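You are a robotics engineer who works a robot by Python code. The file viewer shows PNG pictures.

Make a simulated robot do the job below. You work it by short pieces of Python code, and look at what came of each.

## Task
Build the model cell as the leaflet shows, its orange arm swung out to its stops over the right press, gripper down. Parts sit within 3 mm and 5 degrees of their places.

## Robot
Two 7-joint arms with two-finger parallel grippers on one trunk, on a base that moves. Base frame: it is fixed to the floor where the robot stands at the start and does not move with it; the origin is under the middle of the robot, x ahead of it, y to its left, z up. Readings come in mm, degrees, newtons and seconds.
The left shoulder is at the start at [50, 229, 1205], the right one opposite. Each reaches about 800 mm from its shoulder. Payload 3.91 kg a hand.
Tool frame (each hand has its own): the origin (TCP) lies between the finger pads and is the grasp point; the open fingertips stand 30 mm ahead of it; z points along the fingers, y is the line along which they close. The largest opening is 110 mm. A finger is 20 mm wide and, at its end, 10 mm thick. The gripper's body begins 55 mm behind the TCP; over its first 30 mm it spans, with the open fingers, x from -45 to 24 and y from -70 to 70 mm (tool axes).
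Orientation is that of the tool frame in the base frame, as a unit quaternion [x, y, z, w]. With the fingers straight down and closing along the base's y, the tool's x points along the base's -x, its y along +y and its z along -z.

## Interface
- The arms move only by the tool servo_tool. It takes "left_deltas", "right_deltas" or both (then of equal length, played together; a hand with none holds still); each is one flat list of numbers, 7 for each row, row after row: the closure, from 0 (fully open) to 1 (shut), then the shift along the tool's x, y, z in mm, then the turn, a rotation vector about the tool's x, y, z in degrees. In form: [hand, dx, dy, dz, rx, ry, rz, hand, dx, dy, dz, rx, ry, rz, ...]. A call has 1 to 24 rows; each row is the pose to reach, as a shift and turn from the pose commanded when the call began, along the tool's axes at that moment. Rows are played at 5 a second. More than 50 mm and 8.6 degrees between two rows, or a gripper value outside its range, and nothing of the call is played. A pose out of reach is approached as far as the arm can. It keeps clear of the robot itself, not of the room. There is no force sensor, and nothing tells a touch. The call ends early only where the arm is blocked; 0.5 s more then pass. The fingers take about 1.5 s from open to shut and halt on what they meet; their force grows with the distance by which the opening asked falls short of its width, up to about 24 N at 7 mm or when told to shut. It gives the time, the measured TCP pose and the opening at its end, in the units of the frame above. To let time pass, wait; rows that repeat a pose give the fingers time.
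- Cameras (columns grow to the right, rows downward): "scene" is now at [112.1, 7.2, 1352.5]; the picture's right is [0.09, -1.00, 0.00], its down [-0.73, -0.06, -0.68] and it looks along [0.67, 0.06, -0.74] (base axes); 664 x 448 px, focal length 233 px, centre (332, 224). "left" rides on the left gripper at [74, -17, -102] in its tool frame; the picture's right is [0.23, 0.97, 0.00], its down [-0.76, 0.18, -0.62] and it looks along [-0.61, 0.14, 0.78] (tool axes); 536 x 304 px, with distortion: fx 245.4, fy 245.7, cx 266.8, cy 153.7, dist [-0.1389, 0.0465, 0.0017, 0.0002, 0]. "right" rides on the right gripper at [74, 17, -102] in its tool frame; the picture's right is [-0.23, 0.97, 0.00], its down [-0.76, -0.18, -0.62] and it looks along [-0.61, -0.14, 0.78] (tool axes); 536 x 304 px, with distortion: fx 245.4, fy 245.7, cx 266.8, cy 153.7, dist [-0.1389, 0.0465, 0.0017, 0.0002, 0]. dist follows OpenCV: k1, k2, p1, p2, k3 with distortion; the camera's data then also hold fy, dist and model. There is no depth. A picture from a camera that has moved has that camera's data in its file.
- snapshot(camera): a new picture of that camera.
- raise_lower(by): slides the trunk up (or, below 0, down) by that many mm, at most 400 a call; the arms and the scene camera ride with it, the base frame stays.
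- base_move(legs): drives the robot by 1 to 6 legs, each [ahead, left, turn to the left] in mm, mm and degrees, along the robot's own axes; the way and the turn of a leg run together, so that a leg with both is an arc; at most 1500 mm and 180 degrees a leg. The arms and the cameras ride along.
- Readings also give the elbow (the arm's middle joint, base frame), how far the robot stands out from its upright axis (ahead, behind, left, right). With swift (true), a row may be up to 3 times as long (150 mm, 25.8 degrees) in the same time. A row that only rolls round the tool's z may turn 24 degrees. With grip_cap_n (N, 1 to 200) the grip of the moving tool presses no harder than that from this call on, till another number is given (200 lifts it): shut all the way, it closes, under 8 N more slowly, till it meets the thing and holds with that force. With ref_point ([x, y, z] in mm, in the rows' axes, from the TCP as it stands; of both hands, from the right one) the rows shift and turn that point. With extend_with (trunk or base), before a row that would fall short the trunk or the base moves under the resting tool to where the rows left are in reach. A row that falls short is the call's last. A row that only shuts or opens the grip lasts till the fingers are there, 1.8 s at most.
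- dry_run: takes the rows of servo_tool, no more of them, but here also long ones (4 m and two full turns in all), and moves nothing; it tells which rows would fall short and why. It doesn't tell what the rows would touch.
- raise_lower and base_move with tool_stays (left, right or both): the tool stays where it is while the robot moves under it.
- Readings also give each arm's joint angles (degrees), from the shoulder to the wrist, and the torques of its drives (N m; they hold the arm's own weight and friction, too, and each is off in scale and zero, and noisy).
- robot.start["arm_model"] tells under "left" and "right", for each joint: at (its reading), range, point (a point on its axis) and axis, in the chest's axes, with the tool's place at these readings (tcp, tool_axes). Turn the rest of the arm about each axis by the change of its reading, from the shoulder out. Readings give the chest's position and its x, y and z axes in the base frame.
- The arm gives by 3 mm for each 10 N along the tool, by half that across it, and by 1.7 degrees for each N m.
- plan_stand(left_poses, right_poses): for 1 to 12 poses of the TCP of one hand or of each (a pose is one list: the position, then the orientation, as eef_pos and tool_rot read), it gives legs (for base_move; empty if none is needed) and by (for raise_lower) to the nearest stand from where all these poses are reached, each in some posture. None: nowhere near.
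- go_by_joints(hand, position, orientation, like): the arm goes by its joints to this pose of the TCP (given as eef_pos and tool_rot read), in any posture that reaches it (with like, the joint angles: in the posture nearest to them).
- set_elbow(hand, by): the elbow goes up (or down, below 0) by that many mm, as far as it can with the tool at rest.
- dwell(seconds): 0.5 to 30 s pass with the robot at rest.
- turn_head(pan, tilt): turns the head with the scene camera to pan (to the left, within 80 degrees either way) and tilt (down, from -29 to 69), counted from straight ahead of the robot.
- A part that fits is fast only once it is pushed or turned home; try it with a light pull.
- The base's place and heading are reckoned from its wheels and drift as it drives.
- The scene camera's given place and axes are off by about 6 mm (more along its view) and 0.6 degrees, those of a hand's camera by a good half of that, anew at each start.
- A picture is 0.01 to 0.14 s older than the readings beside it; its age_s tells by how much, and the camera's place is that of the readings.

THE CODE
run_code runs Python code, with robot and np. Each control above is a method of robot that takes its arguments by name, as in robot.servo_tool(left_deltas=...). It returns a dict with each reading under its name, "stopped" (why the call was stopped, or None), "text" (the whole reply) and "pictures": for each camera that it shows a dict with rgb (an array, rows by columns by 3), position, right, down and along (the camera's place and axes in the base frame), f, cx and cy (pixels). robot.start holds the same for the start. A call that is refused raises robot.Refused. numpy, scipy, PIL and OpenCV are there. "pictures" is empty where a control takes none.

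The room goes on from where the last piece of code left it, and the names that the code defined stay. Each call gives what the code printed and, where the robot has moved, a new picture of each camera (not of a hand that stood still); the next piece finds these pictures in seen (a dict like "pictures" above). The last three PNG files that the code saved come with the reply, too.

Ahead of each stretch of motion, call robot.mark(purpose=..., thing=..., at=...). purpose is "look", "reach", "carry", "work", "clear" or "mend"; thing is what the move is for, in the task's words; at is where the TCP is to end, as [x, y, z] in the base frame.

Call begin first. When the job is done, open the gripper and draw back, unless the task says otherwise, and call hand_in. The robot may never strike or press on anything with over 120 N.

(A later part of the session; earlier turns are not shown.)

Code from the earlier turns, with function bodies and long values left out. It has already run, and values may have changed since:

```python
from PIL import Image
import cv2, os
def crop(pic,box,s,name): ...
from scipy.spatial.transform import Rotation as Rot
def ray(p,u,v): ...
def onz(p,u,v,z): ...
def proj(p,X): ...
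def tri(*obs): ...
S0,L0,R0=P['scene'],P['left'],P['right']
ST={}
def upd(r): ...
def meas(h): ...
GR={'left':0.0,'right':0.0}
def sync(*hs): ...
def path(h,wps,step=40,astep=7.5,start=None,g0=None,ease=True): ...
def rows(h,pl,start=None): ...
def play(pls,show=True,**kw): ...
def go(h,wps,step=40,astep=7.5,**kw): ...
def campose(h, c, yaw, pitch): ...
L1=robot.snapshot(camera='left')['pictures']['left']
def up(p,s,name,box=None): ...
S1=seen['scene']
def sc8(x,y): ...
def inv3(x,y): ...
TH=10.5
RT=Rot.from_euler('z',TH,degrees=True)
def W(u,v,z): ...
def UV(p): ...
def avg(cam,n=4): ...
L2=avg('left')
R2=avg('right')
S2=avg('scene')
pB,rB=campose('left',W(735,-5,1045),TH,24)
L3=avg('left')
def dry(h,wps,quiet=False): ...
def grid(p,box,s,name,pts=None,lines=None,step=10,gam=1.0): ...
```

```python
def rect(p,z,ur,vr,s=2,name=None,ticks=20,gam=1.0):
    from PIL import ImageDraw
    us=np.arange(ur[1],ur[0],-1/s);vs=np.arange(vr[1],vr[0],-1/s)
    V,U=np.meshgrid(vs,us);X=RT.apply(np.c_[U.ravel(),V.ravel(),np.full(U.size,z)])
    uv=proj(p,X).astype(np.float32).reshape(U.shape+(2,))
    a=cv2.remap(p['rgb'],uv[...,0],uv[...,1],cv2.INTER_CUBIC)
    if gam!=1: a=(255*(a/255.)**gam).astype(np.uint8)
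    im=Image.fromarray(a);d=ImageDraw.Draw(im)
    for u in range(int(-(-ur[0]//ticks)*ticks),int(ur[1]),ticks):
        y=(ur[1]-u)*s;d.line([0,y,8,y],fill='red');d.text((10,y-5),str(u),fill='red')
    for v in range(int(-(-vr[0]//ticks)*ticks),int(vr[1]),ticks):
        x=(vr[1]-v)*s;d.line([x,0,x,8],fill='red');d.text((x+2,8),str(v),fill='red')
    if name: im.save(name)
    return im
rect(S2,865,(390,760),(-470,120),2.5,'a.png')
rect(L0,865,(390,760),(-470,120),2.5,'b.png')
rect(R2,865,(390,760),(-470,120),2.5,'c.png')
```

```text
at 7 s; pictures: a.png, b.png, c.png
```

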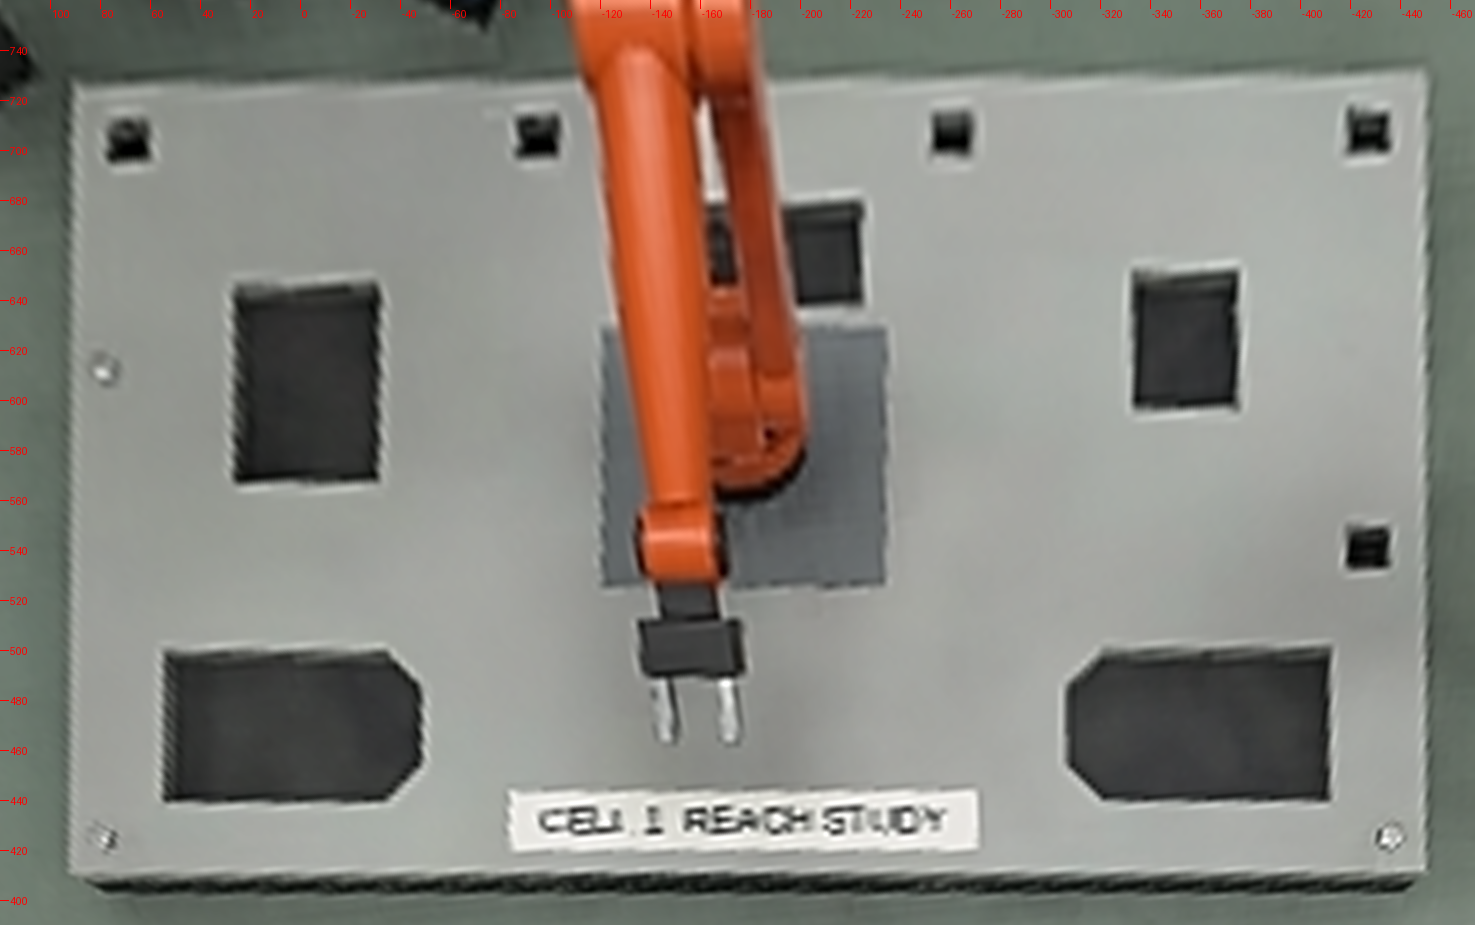

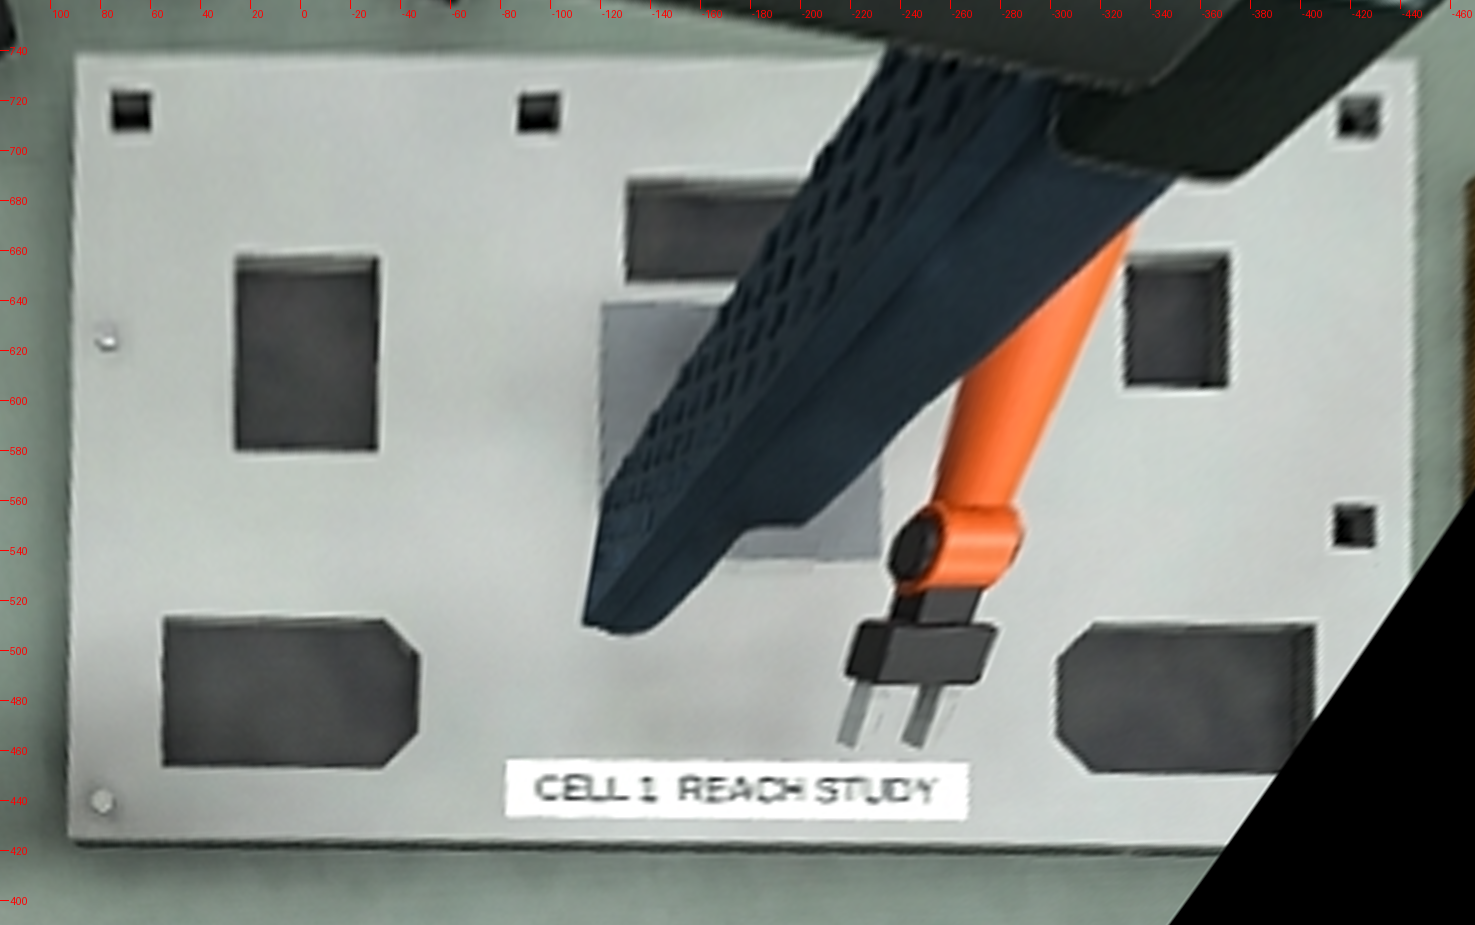

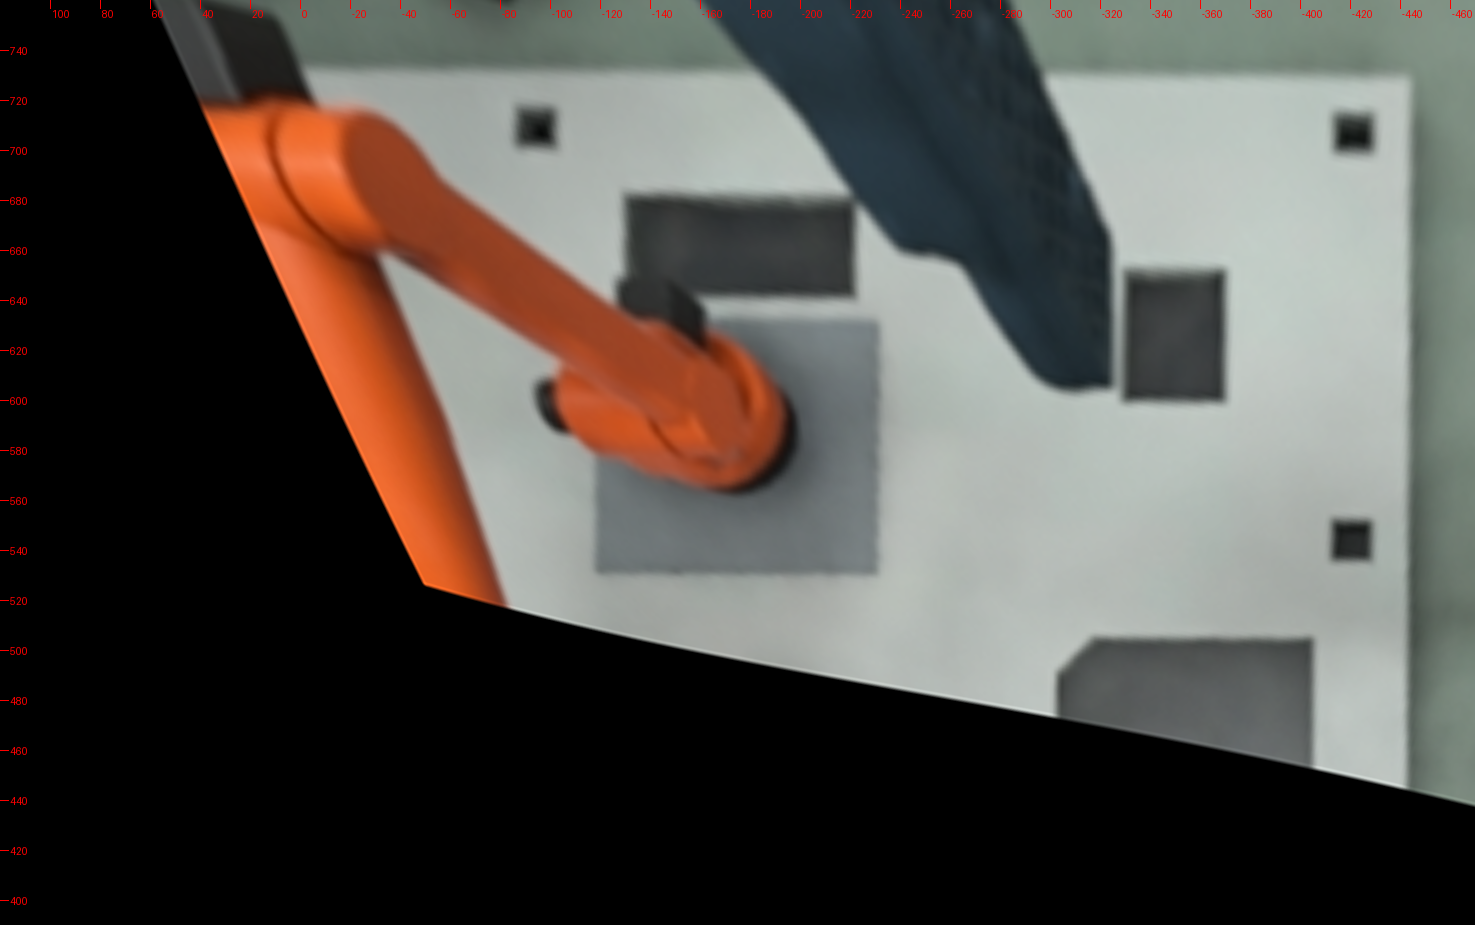

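```python
def camR(p): return Rot.from_matrix(np.c_[p['right'],p['down'],p['along']])
def rel(p,pos,q):
    R=Rot.from_quat(q);return R.inv().apply(p['position']-np.array(pos)),np.degrees((R.inv()*camR(p)).as_rotvec())
print(rel(L0,robot.start['left_eef_pos'],robot.start['left_tool_rot']))
print(rel(L2,[794.9, 75.1, 1105.2],[-0.063, 0.945, 0.095, 0.307]))
print(rel(L3,ST['left_eef_pos'],ST['left_tool_rot']))
print(rel(R0,robot.start['right_eef_pos'],robot.start['right_tool_rot']))
print(rel(R2,[557.3, -357.7, 1167.6],[-0.091, 0.996, 0.0, 0.001]))
r=robot.snapshot(camera='right');print(r['text']);print(r['right_eef_pos'] if 'right_eef_pos' in r else r.keys());print({k:v for k,v in r['pictures']['right'].items() if k!='rgb'})
print(R2['position'],S2['position'],S0['position'],S1['position'])
print(ST['left_tool_rot'],ST['right_eef_pos'],ST['right_tool_rot'])
print(os.listdir('.'))
```

```text
(array([  73.3 ,  -17.1 , -102.07]), array([-32.55, -25.76,  73.7 ]))
(array([  73.4 ,  -17.42, -102.09]), array([-32.46, -25.86,  73.74]))
(array([  72.65,  -16.02, -101.93]), array([-32.42, -25.76,  73.71]))
(array([  73.3 ,   18.4 , -102.36]), array([-27.42, -34.49,  98.72]))
(array([  73.55,   16.32, -103.75]), array([-27.37, -34.47,  98.66]))
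taken
dict_keys(['stopped', 'text', 'taken', 'pictures'])
{'position': array([ 481.8, -356.1, 1268.1]), 'right': array([0.04, 1.  , 0.  ]), 'down': array([ 0.78, -0.03,  0.62]), 'along': array([ 0.62, -0.03, -0.78]), 'f': 245.4, 'cx': 266.8, 'cy': 153.7, 'fy': 245.7, 'dist': array([-0.14,  0.05,  0.  ,  0.  ,  0.  ]), 'model': 'radial', 'age_s': 0.132}
[ 481.8 -355.  1271.2] [ 269.4 -203.8 1352.6] [ 112.1    7.2 1352.5] [ 112.     7.2 1352.5]
[0.019, 0.97, 0.052, 0.238] [558.2, -359.1, 1167.3] [-0.092, 0.996, 0.0, 0.001]
['now.json', '.link', '.new', 'a.png', '.mark', 'c.png', '.shown', 'printed.txt', 'pics', 'b.png']
at 7 s; pictures: none, as the robot has not moved
```

```python
R3=avg('right');S3=avg('scene')
def gray(p): return cv2.cvtColor(p['rgb'],cv2.COLOR_RGB2GRAY).astype(np.float32)
def shift(p,q,box):
    a=gray(p)[box[1]:box[3],box[0]:box[2]];b=gray(q)[box[1]:box[3],box[0]:box[2]]
    w=np.eye(2,3,dtype=np.float32);cc,w=cv2.findTransformECC(a,b,w,cv2.MOTION_TRANSLATION);return w[:,2],cc
for box in((80,10,240,90),(280,40,350,150),(400,10,500,110)):
    c=((box[0]+box[2])/2,(box[1]+box[3])/2);X=onz(R2,*c,880)
    print(shift(R2,R3,box),proj(R3,X)-c)
print(shift(S2,S3,(350,200,600,330)),S3['position'],S2['position'])
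print(np.degrees((camR(R2).inv()*camR(R3)).as_rotvec()),np.degrees((camR(S2).inv()*camR(S3)).as_rotvec()))
print(shift(S2,S3,(450,90,560,200)))
```

```text
(array([-0.12, -0.17], dtype=float32), 0.9869685673564401) [[-0.22  0.61]]
(array([-0.06, -0.12], dtype=float32), 0.9984306539292681) [[0.69 1.01]]
(array([ 0.  , -0.13], dtype=float32), 0.9964517002518162) [[1.4  0.98]]
(array([-0.06,  0.24], dtype=float32), 0.9922651165499764) [ 270.4 -204.1 1353.1] [ 269.4 -203.8 1352.6]
[ 0.05  0.06 -0.04] [-0.04 -0.01  0.01]
(array([-0.36,  0.6 ], dtype=float32), 0.9943879038616735)
at 7 s; pictures: none, as the robot has not moved
```

```python
from scipy.optimize import least_squares
from scipy.ndimage import map_coordinates, gaussian_filter1d
# plate model, plate frame: a ahead, b left, z=0 on the top face
M0=dict(hA=157,hB=268,sa=135,sp=163.4,sw=8.2,big_a=39,big_b=174.5,big_ha=39,big_hb=29,sh_a=88.5,sh_b=0,sh_ha=20.5,sh_hb=46,
 cab_a=53,cab_b=-173.5,cab_ha=27,cab_hb=21,pl_a=-97.5,pl_b=181,pr_a=-97.5,pr_b=-179,p_ha=30,p_hb=51,p_c=14,ap_a=7.5,ap_b=0,ap_ha=51.5,ap_hb=56,lb_a=-135.5,lb_b=2,lb_ha=11.5,lb_hb=92.5)
def box2(a,b,ha,hb): return np.array([[a-ha,b-hb],[a+ha,b-hb],[a+ha,b+hb],[a-ha,b+hb]],float)
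def socks(M): return [(M['sa'],M['sp']*k) for k in(1.5,.5,-.5,-1.5)]+[(M['sa']-M['sp'],-1.5*M['sp'])]
def polys(M):
    o={'plate':(box2(0,0,M['hA'],M['hB']),'out')}
    for i,(a,b) in enumerate(socks(M)): o['s%d'%i]=(box2(a,b,M['sw'],M['sw']),'sock')
    for n in('big','sh','cab'): o[n]=(box2(M[n+'_a'],M[n+'_b'],M[n+'_ha'],M[n+'_hb']),'hole')
    ha,hb,c=M['p_ha'],M['p_hb'],M['p_c']
    q=np.array([[-ha,-hb],[ha,-hb],[ha,hb-c],[ha-c,hb],[-ha+c,hb],[-ha,hb-c]])
    o['pr']=(q+[M['pr_a'],M['pr_b']],'hole');o['pl']=(-q+[M['pl_a'],M['pl_b']],'hole')
    o['ap']=(box2(M['ap_a'],M['ap_b'],M['ap_ha'],M['ap_hb']),'dark');o['lb']=(box2(M['lb_a'],M['lb_b'],M['lb_ha'],M['lb_hb']),'light')
    return o
def segs(M):
    A=[];B=[];N=[]
    for n,(q,k) in polys(M).items():
        for i in range(len(q)): A.append(q[i]);B.append(q[(i+1)%len(q)]);N.append((n,k))
    return np.array(A),np.array(B),N
def withpose(p,c,R):
    q=dict(p);m=R.as_matrix();q.update(position=np.array(c,float),right=m[:,0],down=m[:,1],along=m[:,2]);return q
def z3(a,z=0): a=np.atleast_2d(a);return np.c_[a,np.full(len(a),z)]
def findedges(q,cam,M,rng=3,skip=(),mask=None):
    """q: picture with pose in the plate frame. returns seg index, t, measured px, normal, polarity"""
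    A,B,N=segs(M);img=q['rgb'].astype(np.float32);g=img.mean(2);H,Wd=g.shape;out=[]
    sat=(img.max(2)-img.min(2))/(img.max(2)+10)
    ss=np.arange(-rng-4,rng+4.01,.25)
    for i,(a,b,(n,k)) in enumerate(zip(A,B,N)):
        if n in skip: continue
        d=(b-a);L=np.linalg.norm(d);d=d/L;nout=np.array([d[1],-d[0]])
        side=(q['position'][:2]-a)@nout
        if k=='hole' and side<-0.06*q['position'][2]: continue
        if k=='out' and side>0: continue
        if ((z3([a,b])-q['position'])@q['along']).max()<50: continue
        m=max(3,int(L/4));mar=min(4.0,L*.3)/L
        ts=np.linspace(mar,1-mar,m);X=z3(a+np.outer(ts,b-a))
        Xc=X-q['position'];dep=Xc@q['along'];okk=dep/np.linalg.norm(Xc,axis=1)>0.5
        u=proj(q,X);u2=proj(q,X+np.r_[d,0]*.5);u3=proj(q,X+np.r_[nout,0]*.5)
        for t,o_,p0,p1,p2 in zip(ts,okk,u,u2,u3):
            if not o_ or not(6<p0[0]<Wd-7 and 6<p0[1]<H-7): continue
            if mask is not None and mask[int(p0[1]),int(p0[0])]: continue
            tg=(p1-p0)/np.linalg.norm(p1-p0);nn=np.array([tg[1],-tg[0]]);nn*=np.sign(nn@(p2-p0))
            pts=p0+np.outer(ss,nn)
            pr=np.mean([map_coordinates(g,(pts+tg*e).T[::-1],order=1,mode='nearest') for e in(-.6,0,.6)],0)
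            pol=1 if k in('hole','sock','dark') else -1
            gr=pol*gaussian_filter1d(pr,2.0,order=1)*4
            c=np.where(abs(ss)<=rng)[0];j=c[np.argmax(gr[c])]
            if j in(c[0],c[-1]) or gr[j]<(5 if k in('dark','light','out') else 12): continue
            den=gr[j-1]-2*gr[j]+gr[j+1];s=ss[j]+(.125*(gr[j-1]-gr[j+1])/den if den<0 else 0)
            e=p0+nn*s
            f=lambda im,x:map_coordinates(im,[[x[1]],[x[0]]],order=1,mode='nearest')[0]
            br=e+pol*nn*2.5;dk=e-pol*nn*2.5
            if f(sat,br)>.14 or f(g,br)<95: continue
            if f(sat,dk)>(.3 if k!='hole' else .22): continue
            if k in('out','dark','light') and f(g,dk)<60: continue
            out.append((i,t,e[0],e[1],nn[0]*pol,nn[1]*pol,1.0 if k!='sock' else .7))
    return np.array(out).reshape(-1,7)
def edgeres(q,E,A,B,bias=0):
    i=E[:,0].astype(int);X=z3(A[i]+(B[i]-A[i])*E[:,1:2])
    return (((proj(q,X)-E[:,2:4])*E[:,4:6]).sum(1)+bias)*E[:,6]
def drawplate(q,M,name,s=2.5,box=None,E=None,extra=None):
    L=[]
    for n,(pp,k) in polys(M).items():
        pp=np.vstack([pp,pp[:1]]);X=z3(np.vstack([np.linspace(pp[i],pp[i+1],12) for i in range(len(pp)-1)]))
        Xc=X-q['position'];ok=(Xc@q['along'])/np.linalg.norm(Xc,axis=1)>.45
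        if ok.all(): L.append((proj(q,X),'lime'))
    H,Wd=q['rgb'].shape[:2]
    return grid(q,box or(0,0,Wd,H),s,name,pts=None if E is None else E[:,2:4],lines=L+(extra or []),step=10 if s>4 else 50)
def toplate(c,R,pl):
    Rp=Rot.from_euler('z',pl[3],degrees=True).inv();return Rp.apply(np.array(c)-pl[:3]),Rp*R
def fromplate(c,R,pl):
    Rp=Rot.from_euler('z',pl[3],degrees=True);return Rp.apply(c)+pl[:3],Rp*R
def pert(c,R,x): return c+R.apply(x[:3]),R*Rot.from_rotvec(np.radians(x[3:6]))
HM={}
for h,pp in(('left',[(0,180),(60,165),(95,175),(330,205),(470,225),(536,260),(536,304),(0,304)]),('right',[(0,250),(80,205),(400,168),(470,155),(536,200),(536,304),(0,304)])):
    m=np.zeros((304,536),np.uint8);cv2.fillPoly(m,[np.array(pp,np.int32)],1);HM[h]=m
HM['scene']=None
def pnp(q,cam,M,rngs=(7,4,2),sp=8,sa=1.0,skip=(),bias=0,mask=None):
    c0,R0_=q['position'].copy(),camR(q);x=np.zeros(6);A,B,_=segs(M)
    for rg in rngs:
        E=findedges(withpose(q,*pert(c0,R0_,x)),cam,M,rg,skip,HM[cam] if mask is None else mask)
        f=lambda x:np.r_[edgeres(withpose(q,*pert(c0,R0_,x)),E,A,B,bias)/.3,x[:3]/sp,x[3:]/sa]
        x=least_squares(f,x,loss='soft_l1',f_scale=1.0).x
    q2=withpose(q,*pert(c0,R0_,x));res=edgeres(q2,E,A,B,bias)
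    return q2,E,res,x
PL0=np.r_[W(577,-177,865),TH]
OBS=[]
for n,p,cam,st in(('S0',S0,'scene',0),('L0',L0,'left',0),('R0',R0,'right',0),('S2',S2,'scene',1),('R2',R2,'right',1),('S3',S3,'scene',1),('R3',R3,'right',1)):
    q=withpose(p,*toplate(p['position'],camR(p),PL0))
    q2,E,res,x=pnp(q,cam,M0);print(n,len(E),np.median(abs(res)).round(2),x)
    OBS.append(dict(n=n,p=p,cam=cam,st=st,q=q2,E=E,c=p['position'],R=camR(p),sp=1.0))
drawplate(OBS[0]['q'],M0,'a.png',5,(260,160,510,290),OBS[0]['E']);drawplate(OBS[1]['q'],M0,'b.png',3,None,OBS[1]['E']);drawplate(OBS[2]['q'],M0,'c.png',3,None,OBS[2]['E'])
```

```text
S0 602 0.14 [ 6.69 -3.64 13.69  0.1  -0.31  0.32]
L0 502 0.13 [-3.44 -1.37 -3.36  0.2   0.4  -0.23]
R0 459 0.09 [-2.64  5.62 -0.22 -0.19 -0.27 -0.36]
S2 663 0.13 [ 4.84 -5.11 13.26 -0.04 -0.49  0.3 ]
R2 341 0.11 [-0.12  2.51  1.92 -0.19  0.01 -0.31]
S3 664 0.14 [ 4.43 -4.81 12.78 -0.01 -0.49  0.29]
R3 341 0.1 [ 1.14  4.27 -0.5  -0.28 -0.05 -0.28]
at 7 s; pictures: a.png, b.png, c.png
```

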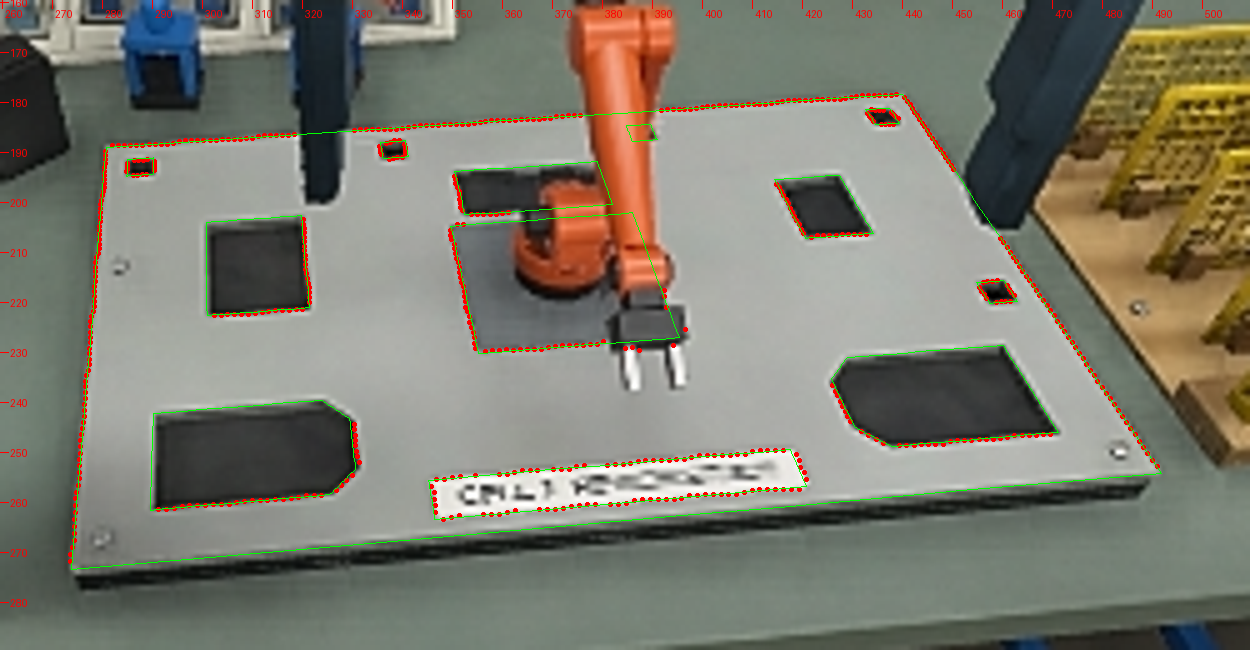

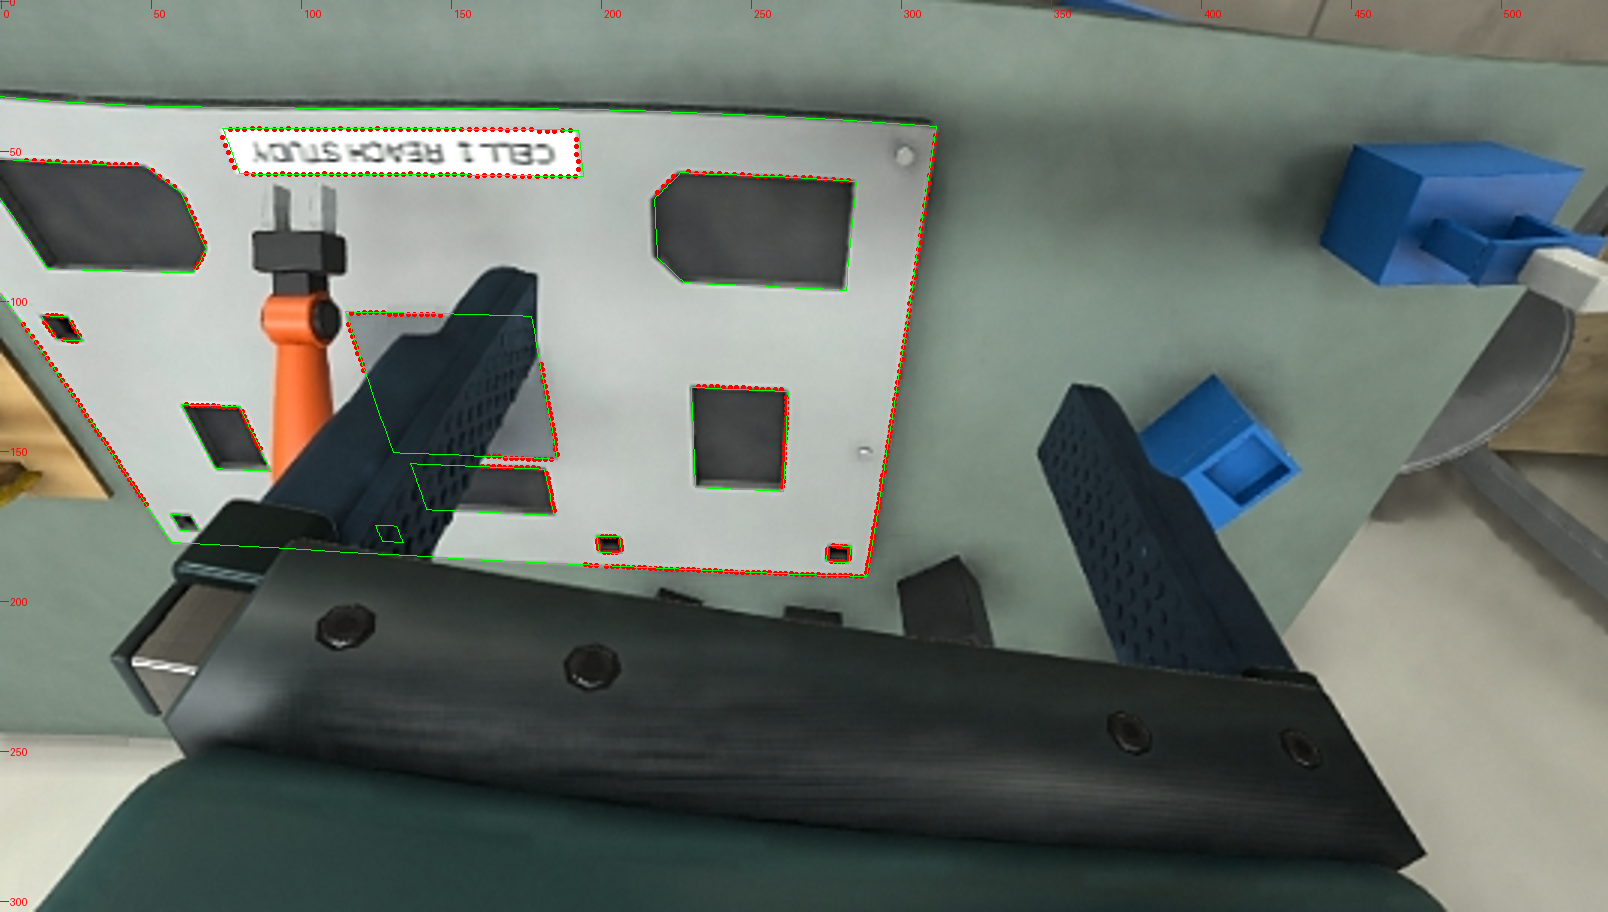

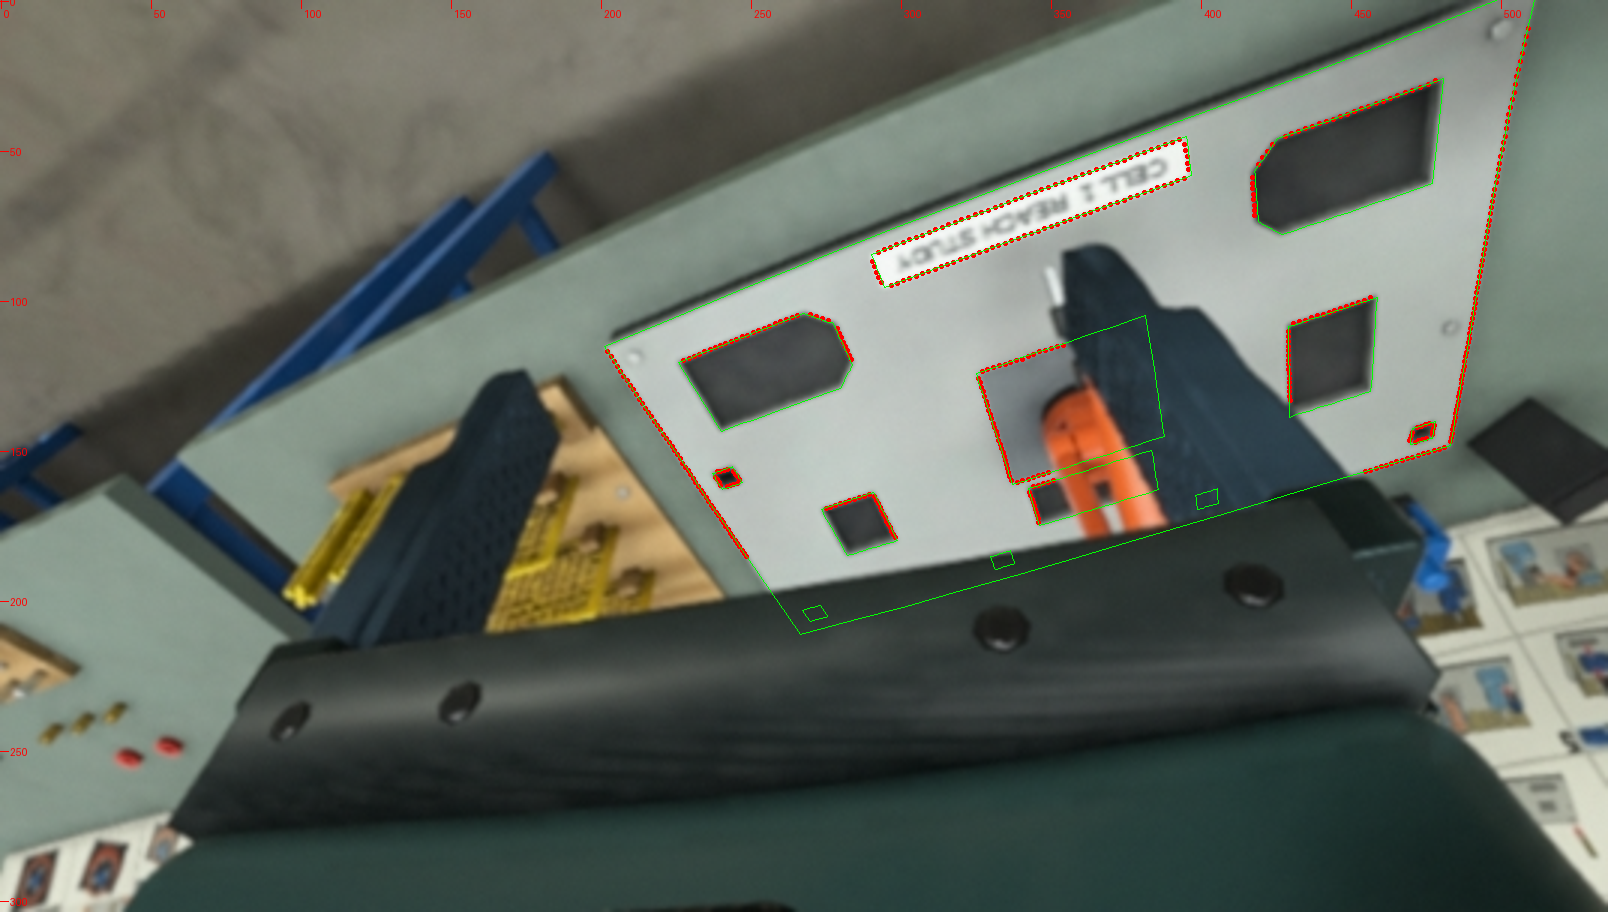

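```python
MK=list(M0.keys());M=dict(M0)
MOUNT={c:np.zeros(6) for c in('scene','left','right')};BIAS={c:0.0 for c in MOUNT}
PLATE={0:PL0.copy(),1:PL0.copy()}
FIXPRI={}   # extra priors on mounts: cam -> function(x)->residuals
def BA(obs,refind=True,verbose=True):
    global M
    sts=sorted({o['st'] for o in obs});cams=['scene','left','right'];nm=len(MK)
    if refind:
        for o in obs: o['E']=findedges(o['q'],o['cam'],M,2,o.get('skip',()),o.get('mask',HM[o['cam']]))
    x0=np.r_[[M[k] for k in MK],np.concatenate([MOUNT[c] for c in cams]),[BIAS[c] for c in cams],np.concatenate([PLATE[s] for s in sts]),np.zeros(6*len(obs))]
    i1=nm+21;i2=i1+4*len(sts)
    base=[(o['q']['position'].copy(),camR(o['q'])) for o in obs]
    def parts(x):
        Mx=dict(zip(MK,x[:nm]));A,B,_=segs(Mx);out=[]
        for j,o in enumerate(obs):
            ci=cams.index(o['cam']);c,R=pert(*base[j],x[i2+6*j:i2+6*j+6]);q=withpose(o['q'],c,R)
            e=edgeres(q,o['E'],A,B,x[nm+18+ci])/.4
            e=np.sign(e)*np.sqrt(2*(np.sqrt(1+(e*2)**2)-1))/2
            pl=x[i1+4*sts.index(o['st']):][:4]
            cn,Rn=toplate(*pert(o['c'],o['R'],x[nm+6*ci:nm+6*ci+6]),pl)
            out.append(np.r_[e,(c-cn)/o['sp'],np.degrees((Rn.inv()*R).as_rotvec())/.12])
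        pr=[(x[:nm]-[M0[k] for k in MK])/4,x[nm+18:nm+21]/.15]
        for ci,c in enumerate(cams):
            m=x[nm+6*ci:nm+6*ci+6];pr.append(m/([3.5,3.5,7,.4,.4,.4] if c=='scene' else [2,2,3.5,.25,.25,.25]))
            if c in FIXPRI: pr.append(FIXPRI[c](m))
        P_=x[i1:i2].reshape(-1,4)
        pr.append((np.diff(P_,axis=0)/[6,6,.4,.5]).ravel())
        out.append(np.concatenate(pr));return out
    from scipy.sparse import lil_matrix
    ps=parts(x0);S=lil_matrix((sum(map(len,ps)),len(x0)));k=0
    for j,p_ in enumerate(ps):
        S[k:k+len(p_),:i2]=1
        if j<len(obs): S[k:k+len(p_),i2+6*j:i2+6*j+6]=1
        k+=len(p_)
    from scipy.optimize._numdiff import approx_derivative,group_columns
    S=S.tocsr();grp=group_columns(S);F=lambda x:np.concatenate(parts(x));x=x0
    for it in range(6):
        J=approx_derivative(F,x,method='2-point',abs_step=1e-4,sparsity=(S,grp));H=(J.T@J).toarray();dx=-np.linalg.solve(H,J.T@F(x));x=x+dx
        if abs(dx).max()<.01: break
    sd=np.sqrt(np.diag(np.linalg.inv(H)))
    M=dict(zip(MK,x[:nm]))
    for ci,c in enumerate(cams): MOUNT[c]=x[nm+6*ci:nm+6*ci+6];BIAS[c]=x[nm+18+ci]
    for k,s in enumerate(sts): PLATE[s]=x[i1+4*k:i1+4*k+4]
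    ps=parts(x)
    for j,o in enumerate(obs):
        o['q']=withpose(o['q'],*pert(*base[j],x[i2+6*j:i2+6*j+6]))
        if verbose: print(o['n'],len(o['E']),'med',round(np.median(abs(ps[j][:-6]))*.4,2),'dpos',ps[j][-6:-3]*o['sp'],'drot',ps[j][-3:]*.12)
    print({k:round(float(v),1) for k,v in M.items()})
    for ci,c in enumerate(cams): print(c,MOUNT[c],'sd',sd[nm+6*ci:nm+6*ci+6],'bias',round(BIAS[c],2))
    for k,s in enumerate(sts): print('plate',s,PLATE[s],UV(PLATE[s][:3]),sd[i1+4*k:i1+4*k+4])
BA(OBS,verbose=False);BA(OBS)
```

```text
{'hA': 158.1, 'hB': 268.8, 'sa': 135.6, 'sp': 164.1, 'sw': 8.0, 'big_a': 38.4, 'big_b': 174.5, 'big_ha': 39.6, 'big_hb': 29.1, 'sh_a': 88.4, 'sh_b': 0.3, 'sh_ha': 20.6, 'sh_hb': 46.7, 'cab_a': 53.4, 'cab_b': -174.3, 'cab_ha': 26.7, 'cab_hb': 20.8, 'pl_a': -98.0, 'pl_b': 179.9, 'pr_a': -98.1, 'pr_b': -179.4, 'p_ha': 30.4, 'p_hb': 51.9, 'p_c': 14.7, 'ap_a': 7.9, 'ap_b': 0.2, 'ap_ha': 51.7, 'ap_hb': 56.7, 'lb_a': -136.0, 'lb_b': 0.1, 'lb_ha': 11.4, 'lb_hb': 92.7}
scene [ 2.19 -1.52 12.42  0.19 -0.24  0.55] sd [1.67 1.59 2.55 0.08 0.13 0.14] bias -0.02
left [ 1.22 -1.92 -2.17  0.02  0.18  0.02] sd [1.59 1.5  2.43 0.12 0.14 0.15] bias -0.0
right [ 0.15  1.52 -0.43 -0.25 -0.24  0.01] sd [1.6  1.48 2.38 0.09 0.12 0.14] bias -0.1
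plate 0 [599.39 -65.63 862.96  10.13] [ 577.4  -173.76  862.96] [3.02 1.76 3.15 0.17]
plate 1 [599.58 -68.38 863.01  10.1 ] [ 577.08 -176.5   863.01] [2.66 1.88 3.15 0.18]
S0 606 med 0.11 dpos [ 0.33  0.06 -0.5 ] drot [0.03 0.01 0.02]
L0 506 med 0.07 dpos [-0.5   0.28 -0.16] drot [0.01 0.04 0.  ]
R0 461 med 0.06 dpos [ 0.16 -0.42  0.97] drot [-0.   -0.1  -0.05]
S2 665 med 0.1 dpos [ 0.22 -0.26  0.1 ] drot [-0.02 -0.01  0.02]
R2 341 med 0.06 dpos [-0.05 -0.12 -1.55] drot [ 0.02  0.01 -0.  ]
S3 668 med 0.1 dpos [-0.26 -0.02  0.3 ] drot [ 0.   -0.02  0.01]
R3 341 med 0.05 dpos [0.1  0.48 0.84] drot [-0.08  0.04  0.05]
{'hA': 158.1, 'hB': 268.8, 'sa': 135.6, 'sp': 164.1, 'sw': 8.0, 'big_a': 38.4, 'big_b': 174.5, 'big_ha': 39.6, 'big_hb': 29.1, 'sh_a': 88.4, 'sh_b': 0.3, 'sh_ha': 20.6, 'sh_hb': 46.7, 'cab_a': 53.4, 'cab_b': -174.3, 'cab_ha': 26.7, 'cab_hb': 20.8, 'pl_a': -98.0, 'pl_b': 179.9, 'pr_a': -98.1, 'pr_b': -179.4, 'p_ha': 30.4, 'p_hb': 51.9, 'p_c': 14.7, 'ap_a': 7.9, 'ap_b': 0.2, 'ap_ha': 51.7, 'ap_hb': 56.8, 'lb_a': -136.0, 'lb_b': 0.1, 'lb_ha': 11.4, 'lb_hb': 92.7}
scene [ 2.21 -1.49 12.43  0.19 -0.24  0.55] sd [1.66 1.59 2.55 0.08 0.13 0.14] bias -0.02
left [ 1.22 -1.9  -2.17  0.02  0.18  0.02] sd [1.59 1.5  2.43 0.12 0.14 0.15] bias -0.0
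right [ 0.15  1.51 -0.42 -0.25 -0.24  0.01] sd [1.6  1.48 2.38 0.09 0.12 0.14] bias -0.1
plate 0 [599.42 -65.61 862.96  10.13] [ 577.42 -173.74  862.96] [3.02 1.76 3.15 0.17]
plate 1 [599.59 -68.39 863.01  10.1 ] [ 577.09 -176.51  863.01] [2.65 1.88 3.15 0.18]
at 7 s; pictures: none, as the robot has not moved
```

```python
Q={o['n']:o['q'] for o in OBS}
def cp(box,s): return lambda x,y:(box[0]+x/s-.5,box[1]+y/s-.5)
fs=cp((425,200),8);fr=cp((70,0),6)
def T2(a,b): return tri((Q['S2'],*fs(*a)),(Q['R2'],*fr(*b)))
for a,b in zip([(560,720),(775,740),(997,760),(1217,775),(1440,793)],[(853,184),(647,243),(455,301),(277,360),(112,412)]): print('post',T2(a,b))
for a,b in zip([(490,560),(1132,605),(412,379),(1006,416),(350,226),(293,90)],[(890,430),(345,570),(968,636),(450,753),(1033,818),(1088,967)]): print('panel top',T2(a,b))
for a,b in zip([(335,730),(283,558),(235,410),(193,278)],[(943,315),(1003,497),(1055,657),(1100,798)]): print('panel bot',T2(a,b))
print('screw',T2((233,637),(1045,392)),'rack corner',T2((62,220),(1218,835)),'block',T2((1249,1068),(218,232)))
print('post1 foot FL',T2((350,941),(950,58)))
grid(R2,(400,0,536,160),8,'a.png');grid(S0,(350,145,410,245),12,'b.png');grid(L0,(70,50,140,170),10,'c.png')
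```

```text
post (array([-121.3, -339.7,  100.5]), [0.1, 0.1])
post (array([-121.2, -385.3,   98.8]), [0.4, 0.4])
post (array([-121.3, -431.2,   97.9]), [0.7, 0.7])
post (array([-120.6, -477.2,   97. ]), [0.5, 0.5])
post (array([-120.7, -522.4,   96.7]), [0.2, 0.2])
panel top (array([ -63.6, -356.2,   75.2]), [0.2, 0.2])
panel top (array([ -66. , -502.5,   78.8]), [0.5, 0.5])
panel top (array([  -8.6, -354.2,   76.9]), [0.0, 0.0])
panel top (array([ -10. , -502.7,   79. ]), [0.1, 0.1])
panel top (array([  48. , -354.3,   76.5]), [0.8, 0.8])
panel top (array([ 101.8, -352.8,   78.6]), [0.3, 0.3])
panel bot (array([ -63.9, -355.8,  -16. ]), [0.5, 0.5])
panel bot (array([  -8.7, -354.7,  -12.8]), [0.1, 0.1])
panel bot (array([  46.9, -354.3,  -12.2]), [0.4, 0.4])
panel bot (array([ 101.8, -353.7,  -10.7]), [0.5, 0.5])
screw (array([ -36.1, -333.9,  -15.2]), [0.0, 0.0]) rack corner (array([ 131.6, -318.3,  -18.1]), [0.2, 0.2]) block (array([-142.4, -544.3,   -4.8]), [0.6, 0.6])
post1 foot FL (array([-130.8, -332.1,   -0.1]), [1.3, 1.3])
at 7 s; pictures: a.png, b.png, c.png
```

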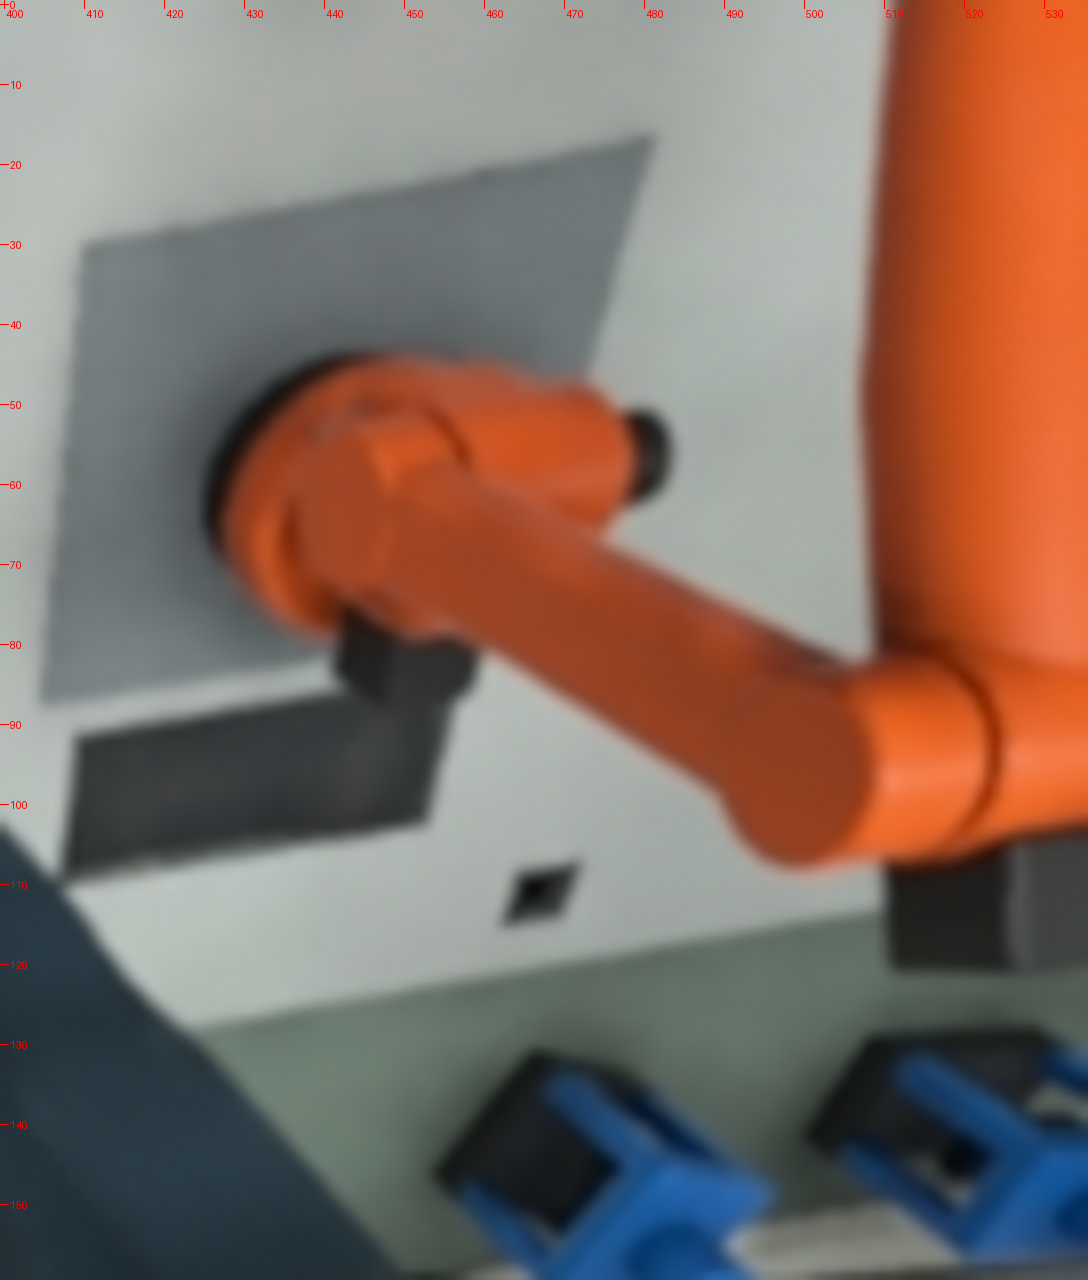

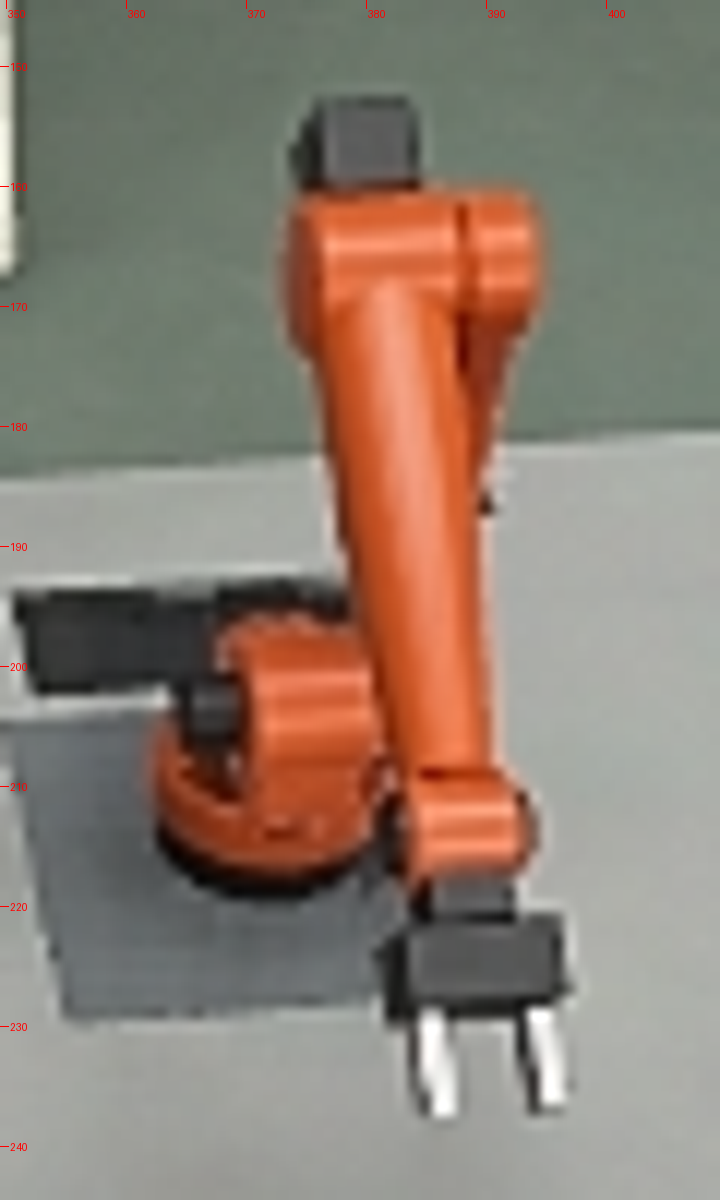

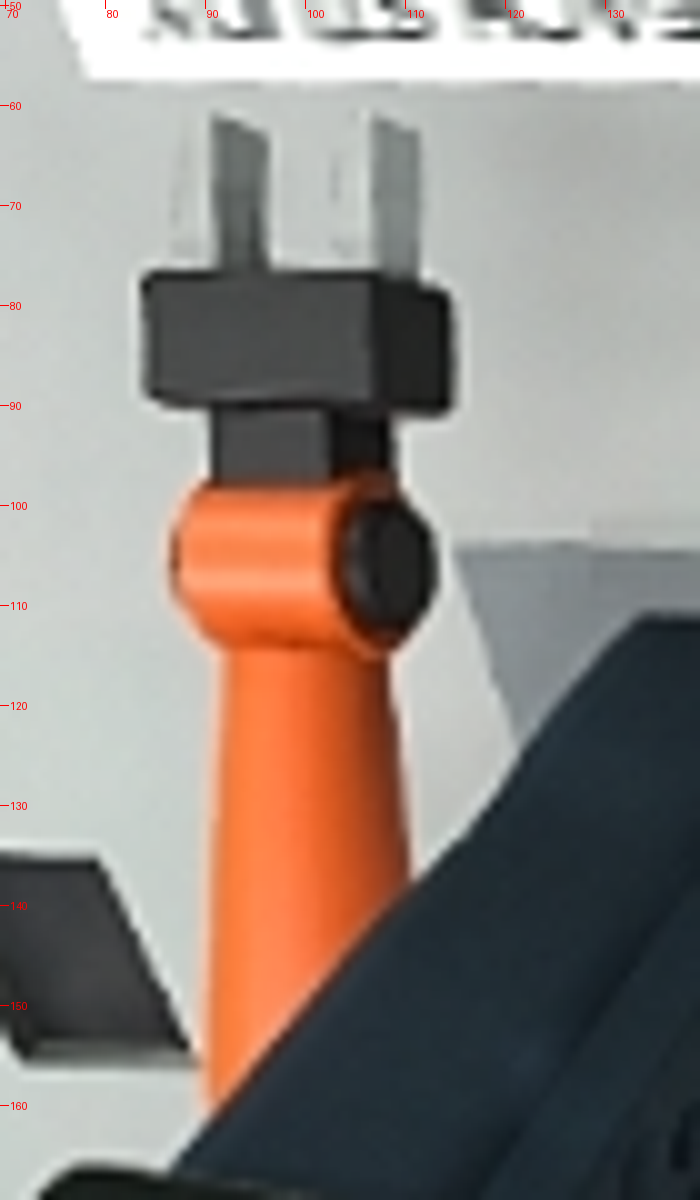

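```python
print('elbow R',tri((Q['R2'],499,95),(Q['S2'],325,204.2),(Q['S0'],394,165.5)))
print('shoulder R',tri((Q['R2'],442,64),(Q['S2'],325.8,245.3)))
print('wrist L',tri((Q['L0'],108.7,106),(Q['S0'],381.5,213.7),(Q['S2'],297,262.5)))
print('block front-left top',tri((Q['L0'],106.8,77),(Q['S0'],383.8,228.3),(Q['S2'],294,280)))
print('block front-right top',tri((Q['L0'],83.6,77),(Q['S0'],396.7,227.6),(Q['S2'],310.7,280.5)))
print('block rear-left top',tri((Q['L0'],106.8,90),(Q['S0'],383.3,221.3),(Q['S2'],295,271.5)))
print('finger L tip',tri((Q['L0'],105,61),(Q['S0'],386.3,237.3),(Q['S2'],296,291)))
print('motor rear top R',tri((Q['R2'],525.5,120.5),(Q['S0'],384,152.7),(Q['S2'],315.5,187.5)))
for h in('left','right'):
    c,R=toplate(*meas(h),PLATE[1]);print(h,c,R.as_matrix().round(2).tolist())
print(toplate(ST['chest position'],Rot.identity(),PLATE[1])[0], ST['chest position'])
```

```text
elbow R (array([ -5.2, -30.5, 173.1]), [1.6, 1.0, 0.7])
shoulder R (array([ -1.5, -25.8,  45.5]), [5.1, 5.1])
wrist L (array([-102.5,   13.8,  115.1]), [0.7, 1.2, 1.8])
block front-left top (array([-133.7,   14.7,  102.5]), [0.2, 0.4, 0.4])
block front-right top (array([-132.5,  -15.4,  101.3]), [0.7, 0.9, 0.7])
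block rear-left top (array([-120.6,   14.3,  110.4]), [0.6, 0.8, 0.5])
finger L tip (array([-148.2,   10.1,   89.1]), [0.3, 0.6, 0.4])
motor rear top R (array([ 19.6,  -9.6, 193.7]), [0.7, 0.2, 0.7])
left [266.82 169.83 131.29] [[-0.86, 0.19, 0.47], [0.22, 0.98, 0.01], [-0.46, 0.11, -0.88]]
right [ -91.73 -278.95  304.29] [[-1.0, -0.01, 0.0], [-0.01, 1.0, -0.0], [-0.0, -0.0, -1.0]]
[-459.62  -83.3   343.19] [161.7, -231.0, 1206.2]
at 7 s; pictures: none, as the robot has not moved
```

```python
def cal(p,cam,st): return withpose(p,*toplate(*pert(p['position'],camR(p),MOUNT[cam]),PLATE[st]))
Q['L1']=cal(L1,'left',0);Q['S1']=cal(S1,'scene',0);Q['L2']=cal(L2,'left',1)
def sheet(ims,name,cols=None):
    cols=cols or len(ims);w=[max(i.width for i in ims[c::cols]) for c in range(cols)]
    hs=[max(i.height for i in ims[r:r+cols]) for r in range(0,len(ims),cols)]
    S=Image.new('RGB',(sum(w),sum(hs)),'white')
    for k,i in enumerate(ims): S.paste(i,(sum(w[:k%cols]),sum(hs[:k//cols])))
    S.save(name)
sheet([grid(S1,(110,240,190,305),9,None),grid(S2,(5,250,110,312),8,None),grid(L0,(430,35,536,115),8,None),grid(L0,(370,115,445,185),9,None)],'a.png',2)
sheet([grid(S1,(172,135,240,245),9,None),grid(S2,(110,138,200,255),9,None)],'b.png')
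sheet([grid(S1,(240,150,345,200),9,None),grid(S2,(195,165,310,215),9,None)],'c.png',1)
```

```text
at 7 s; pictures: a.png, b.png, c.png
```

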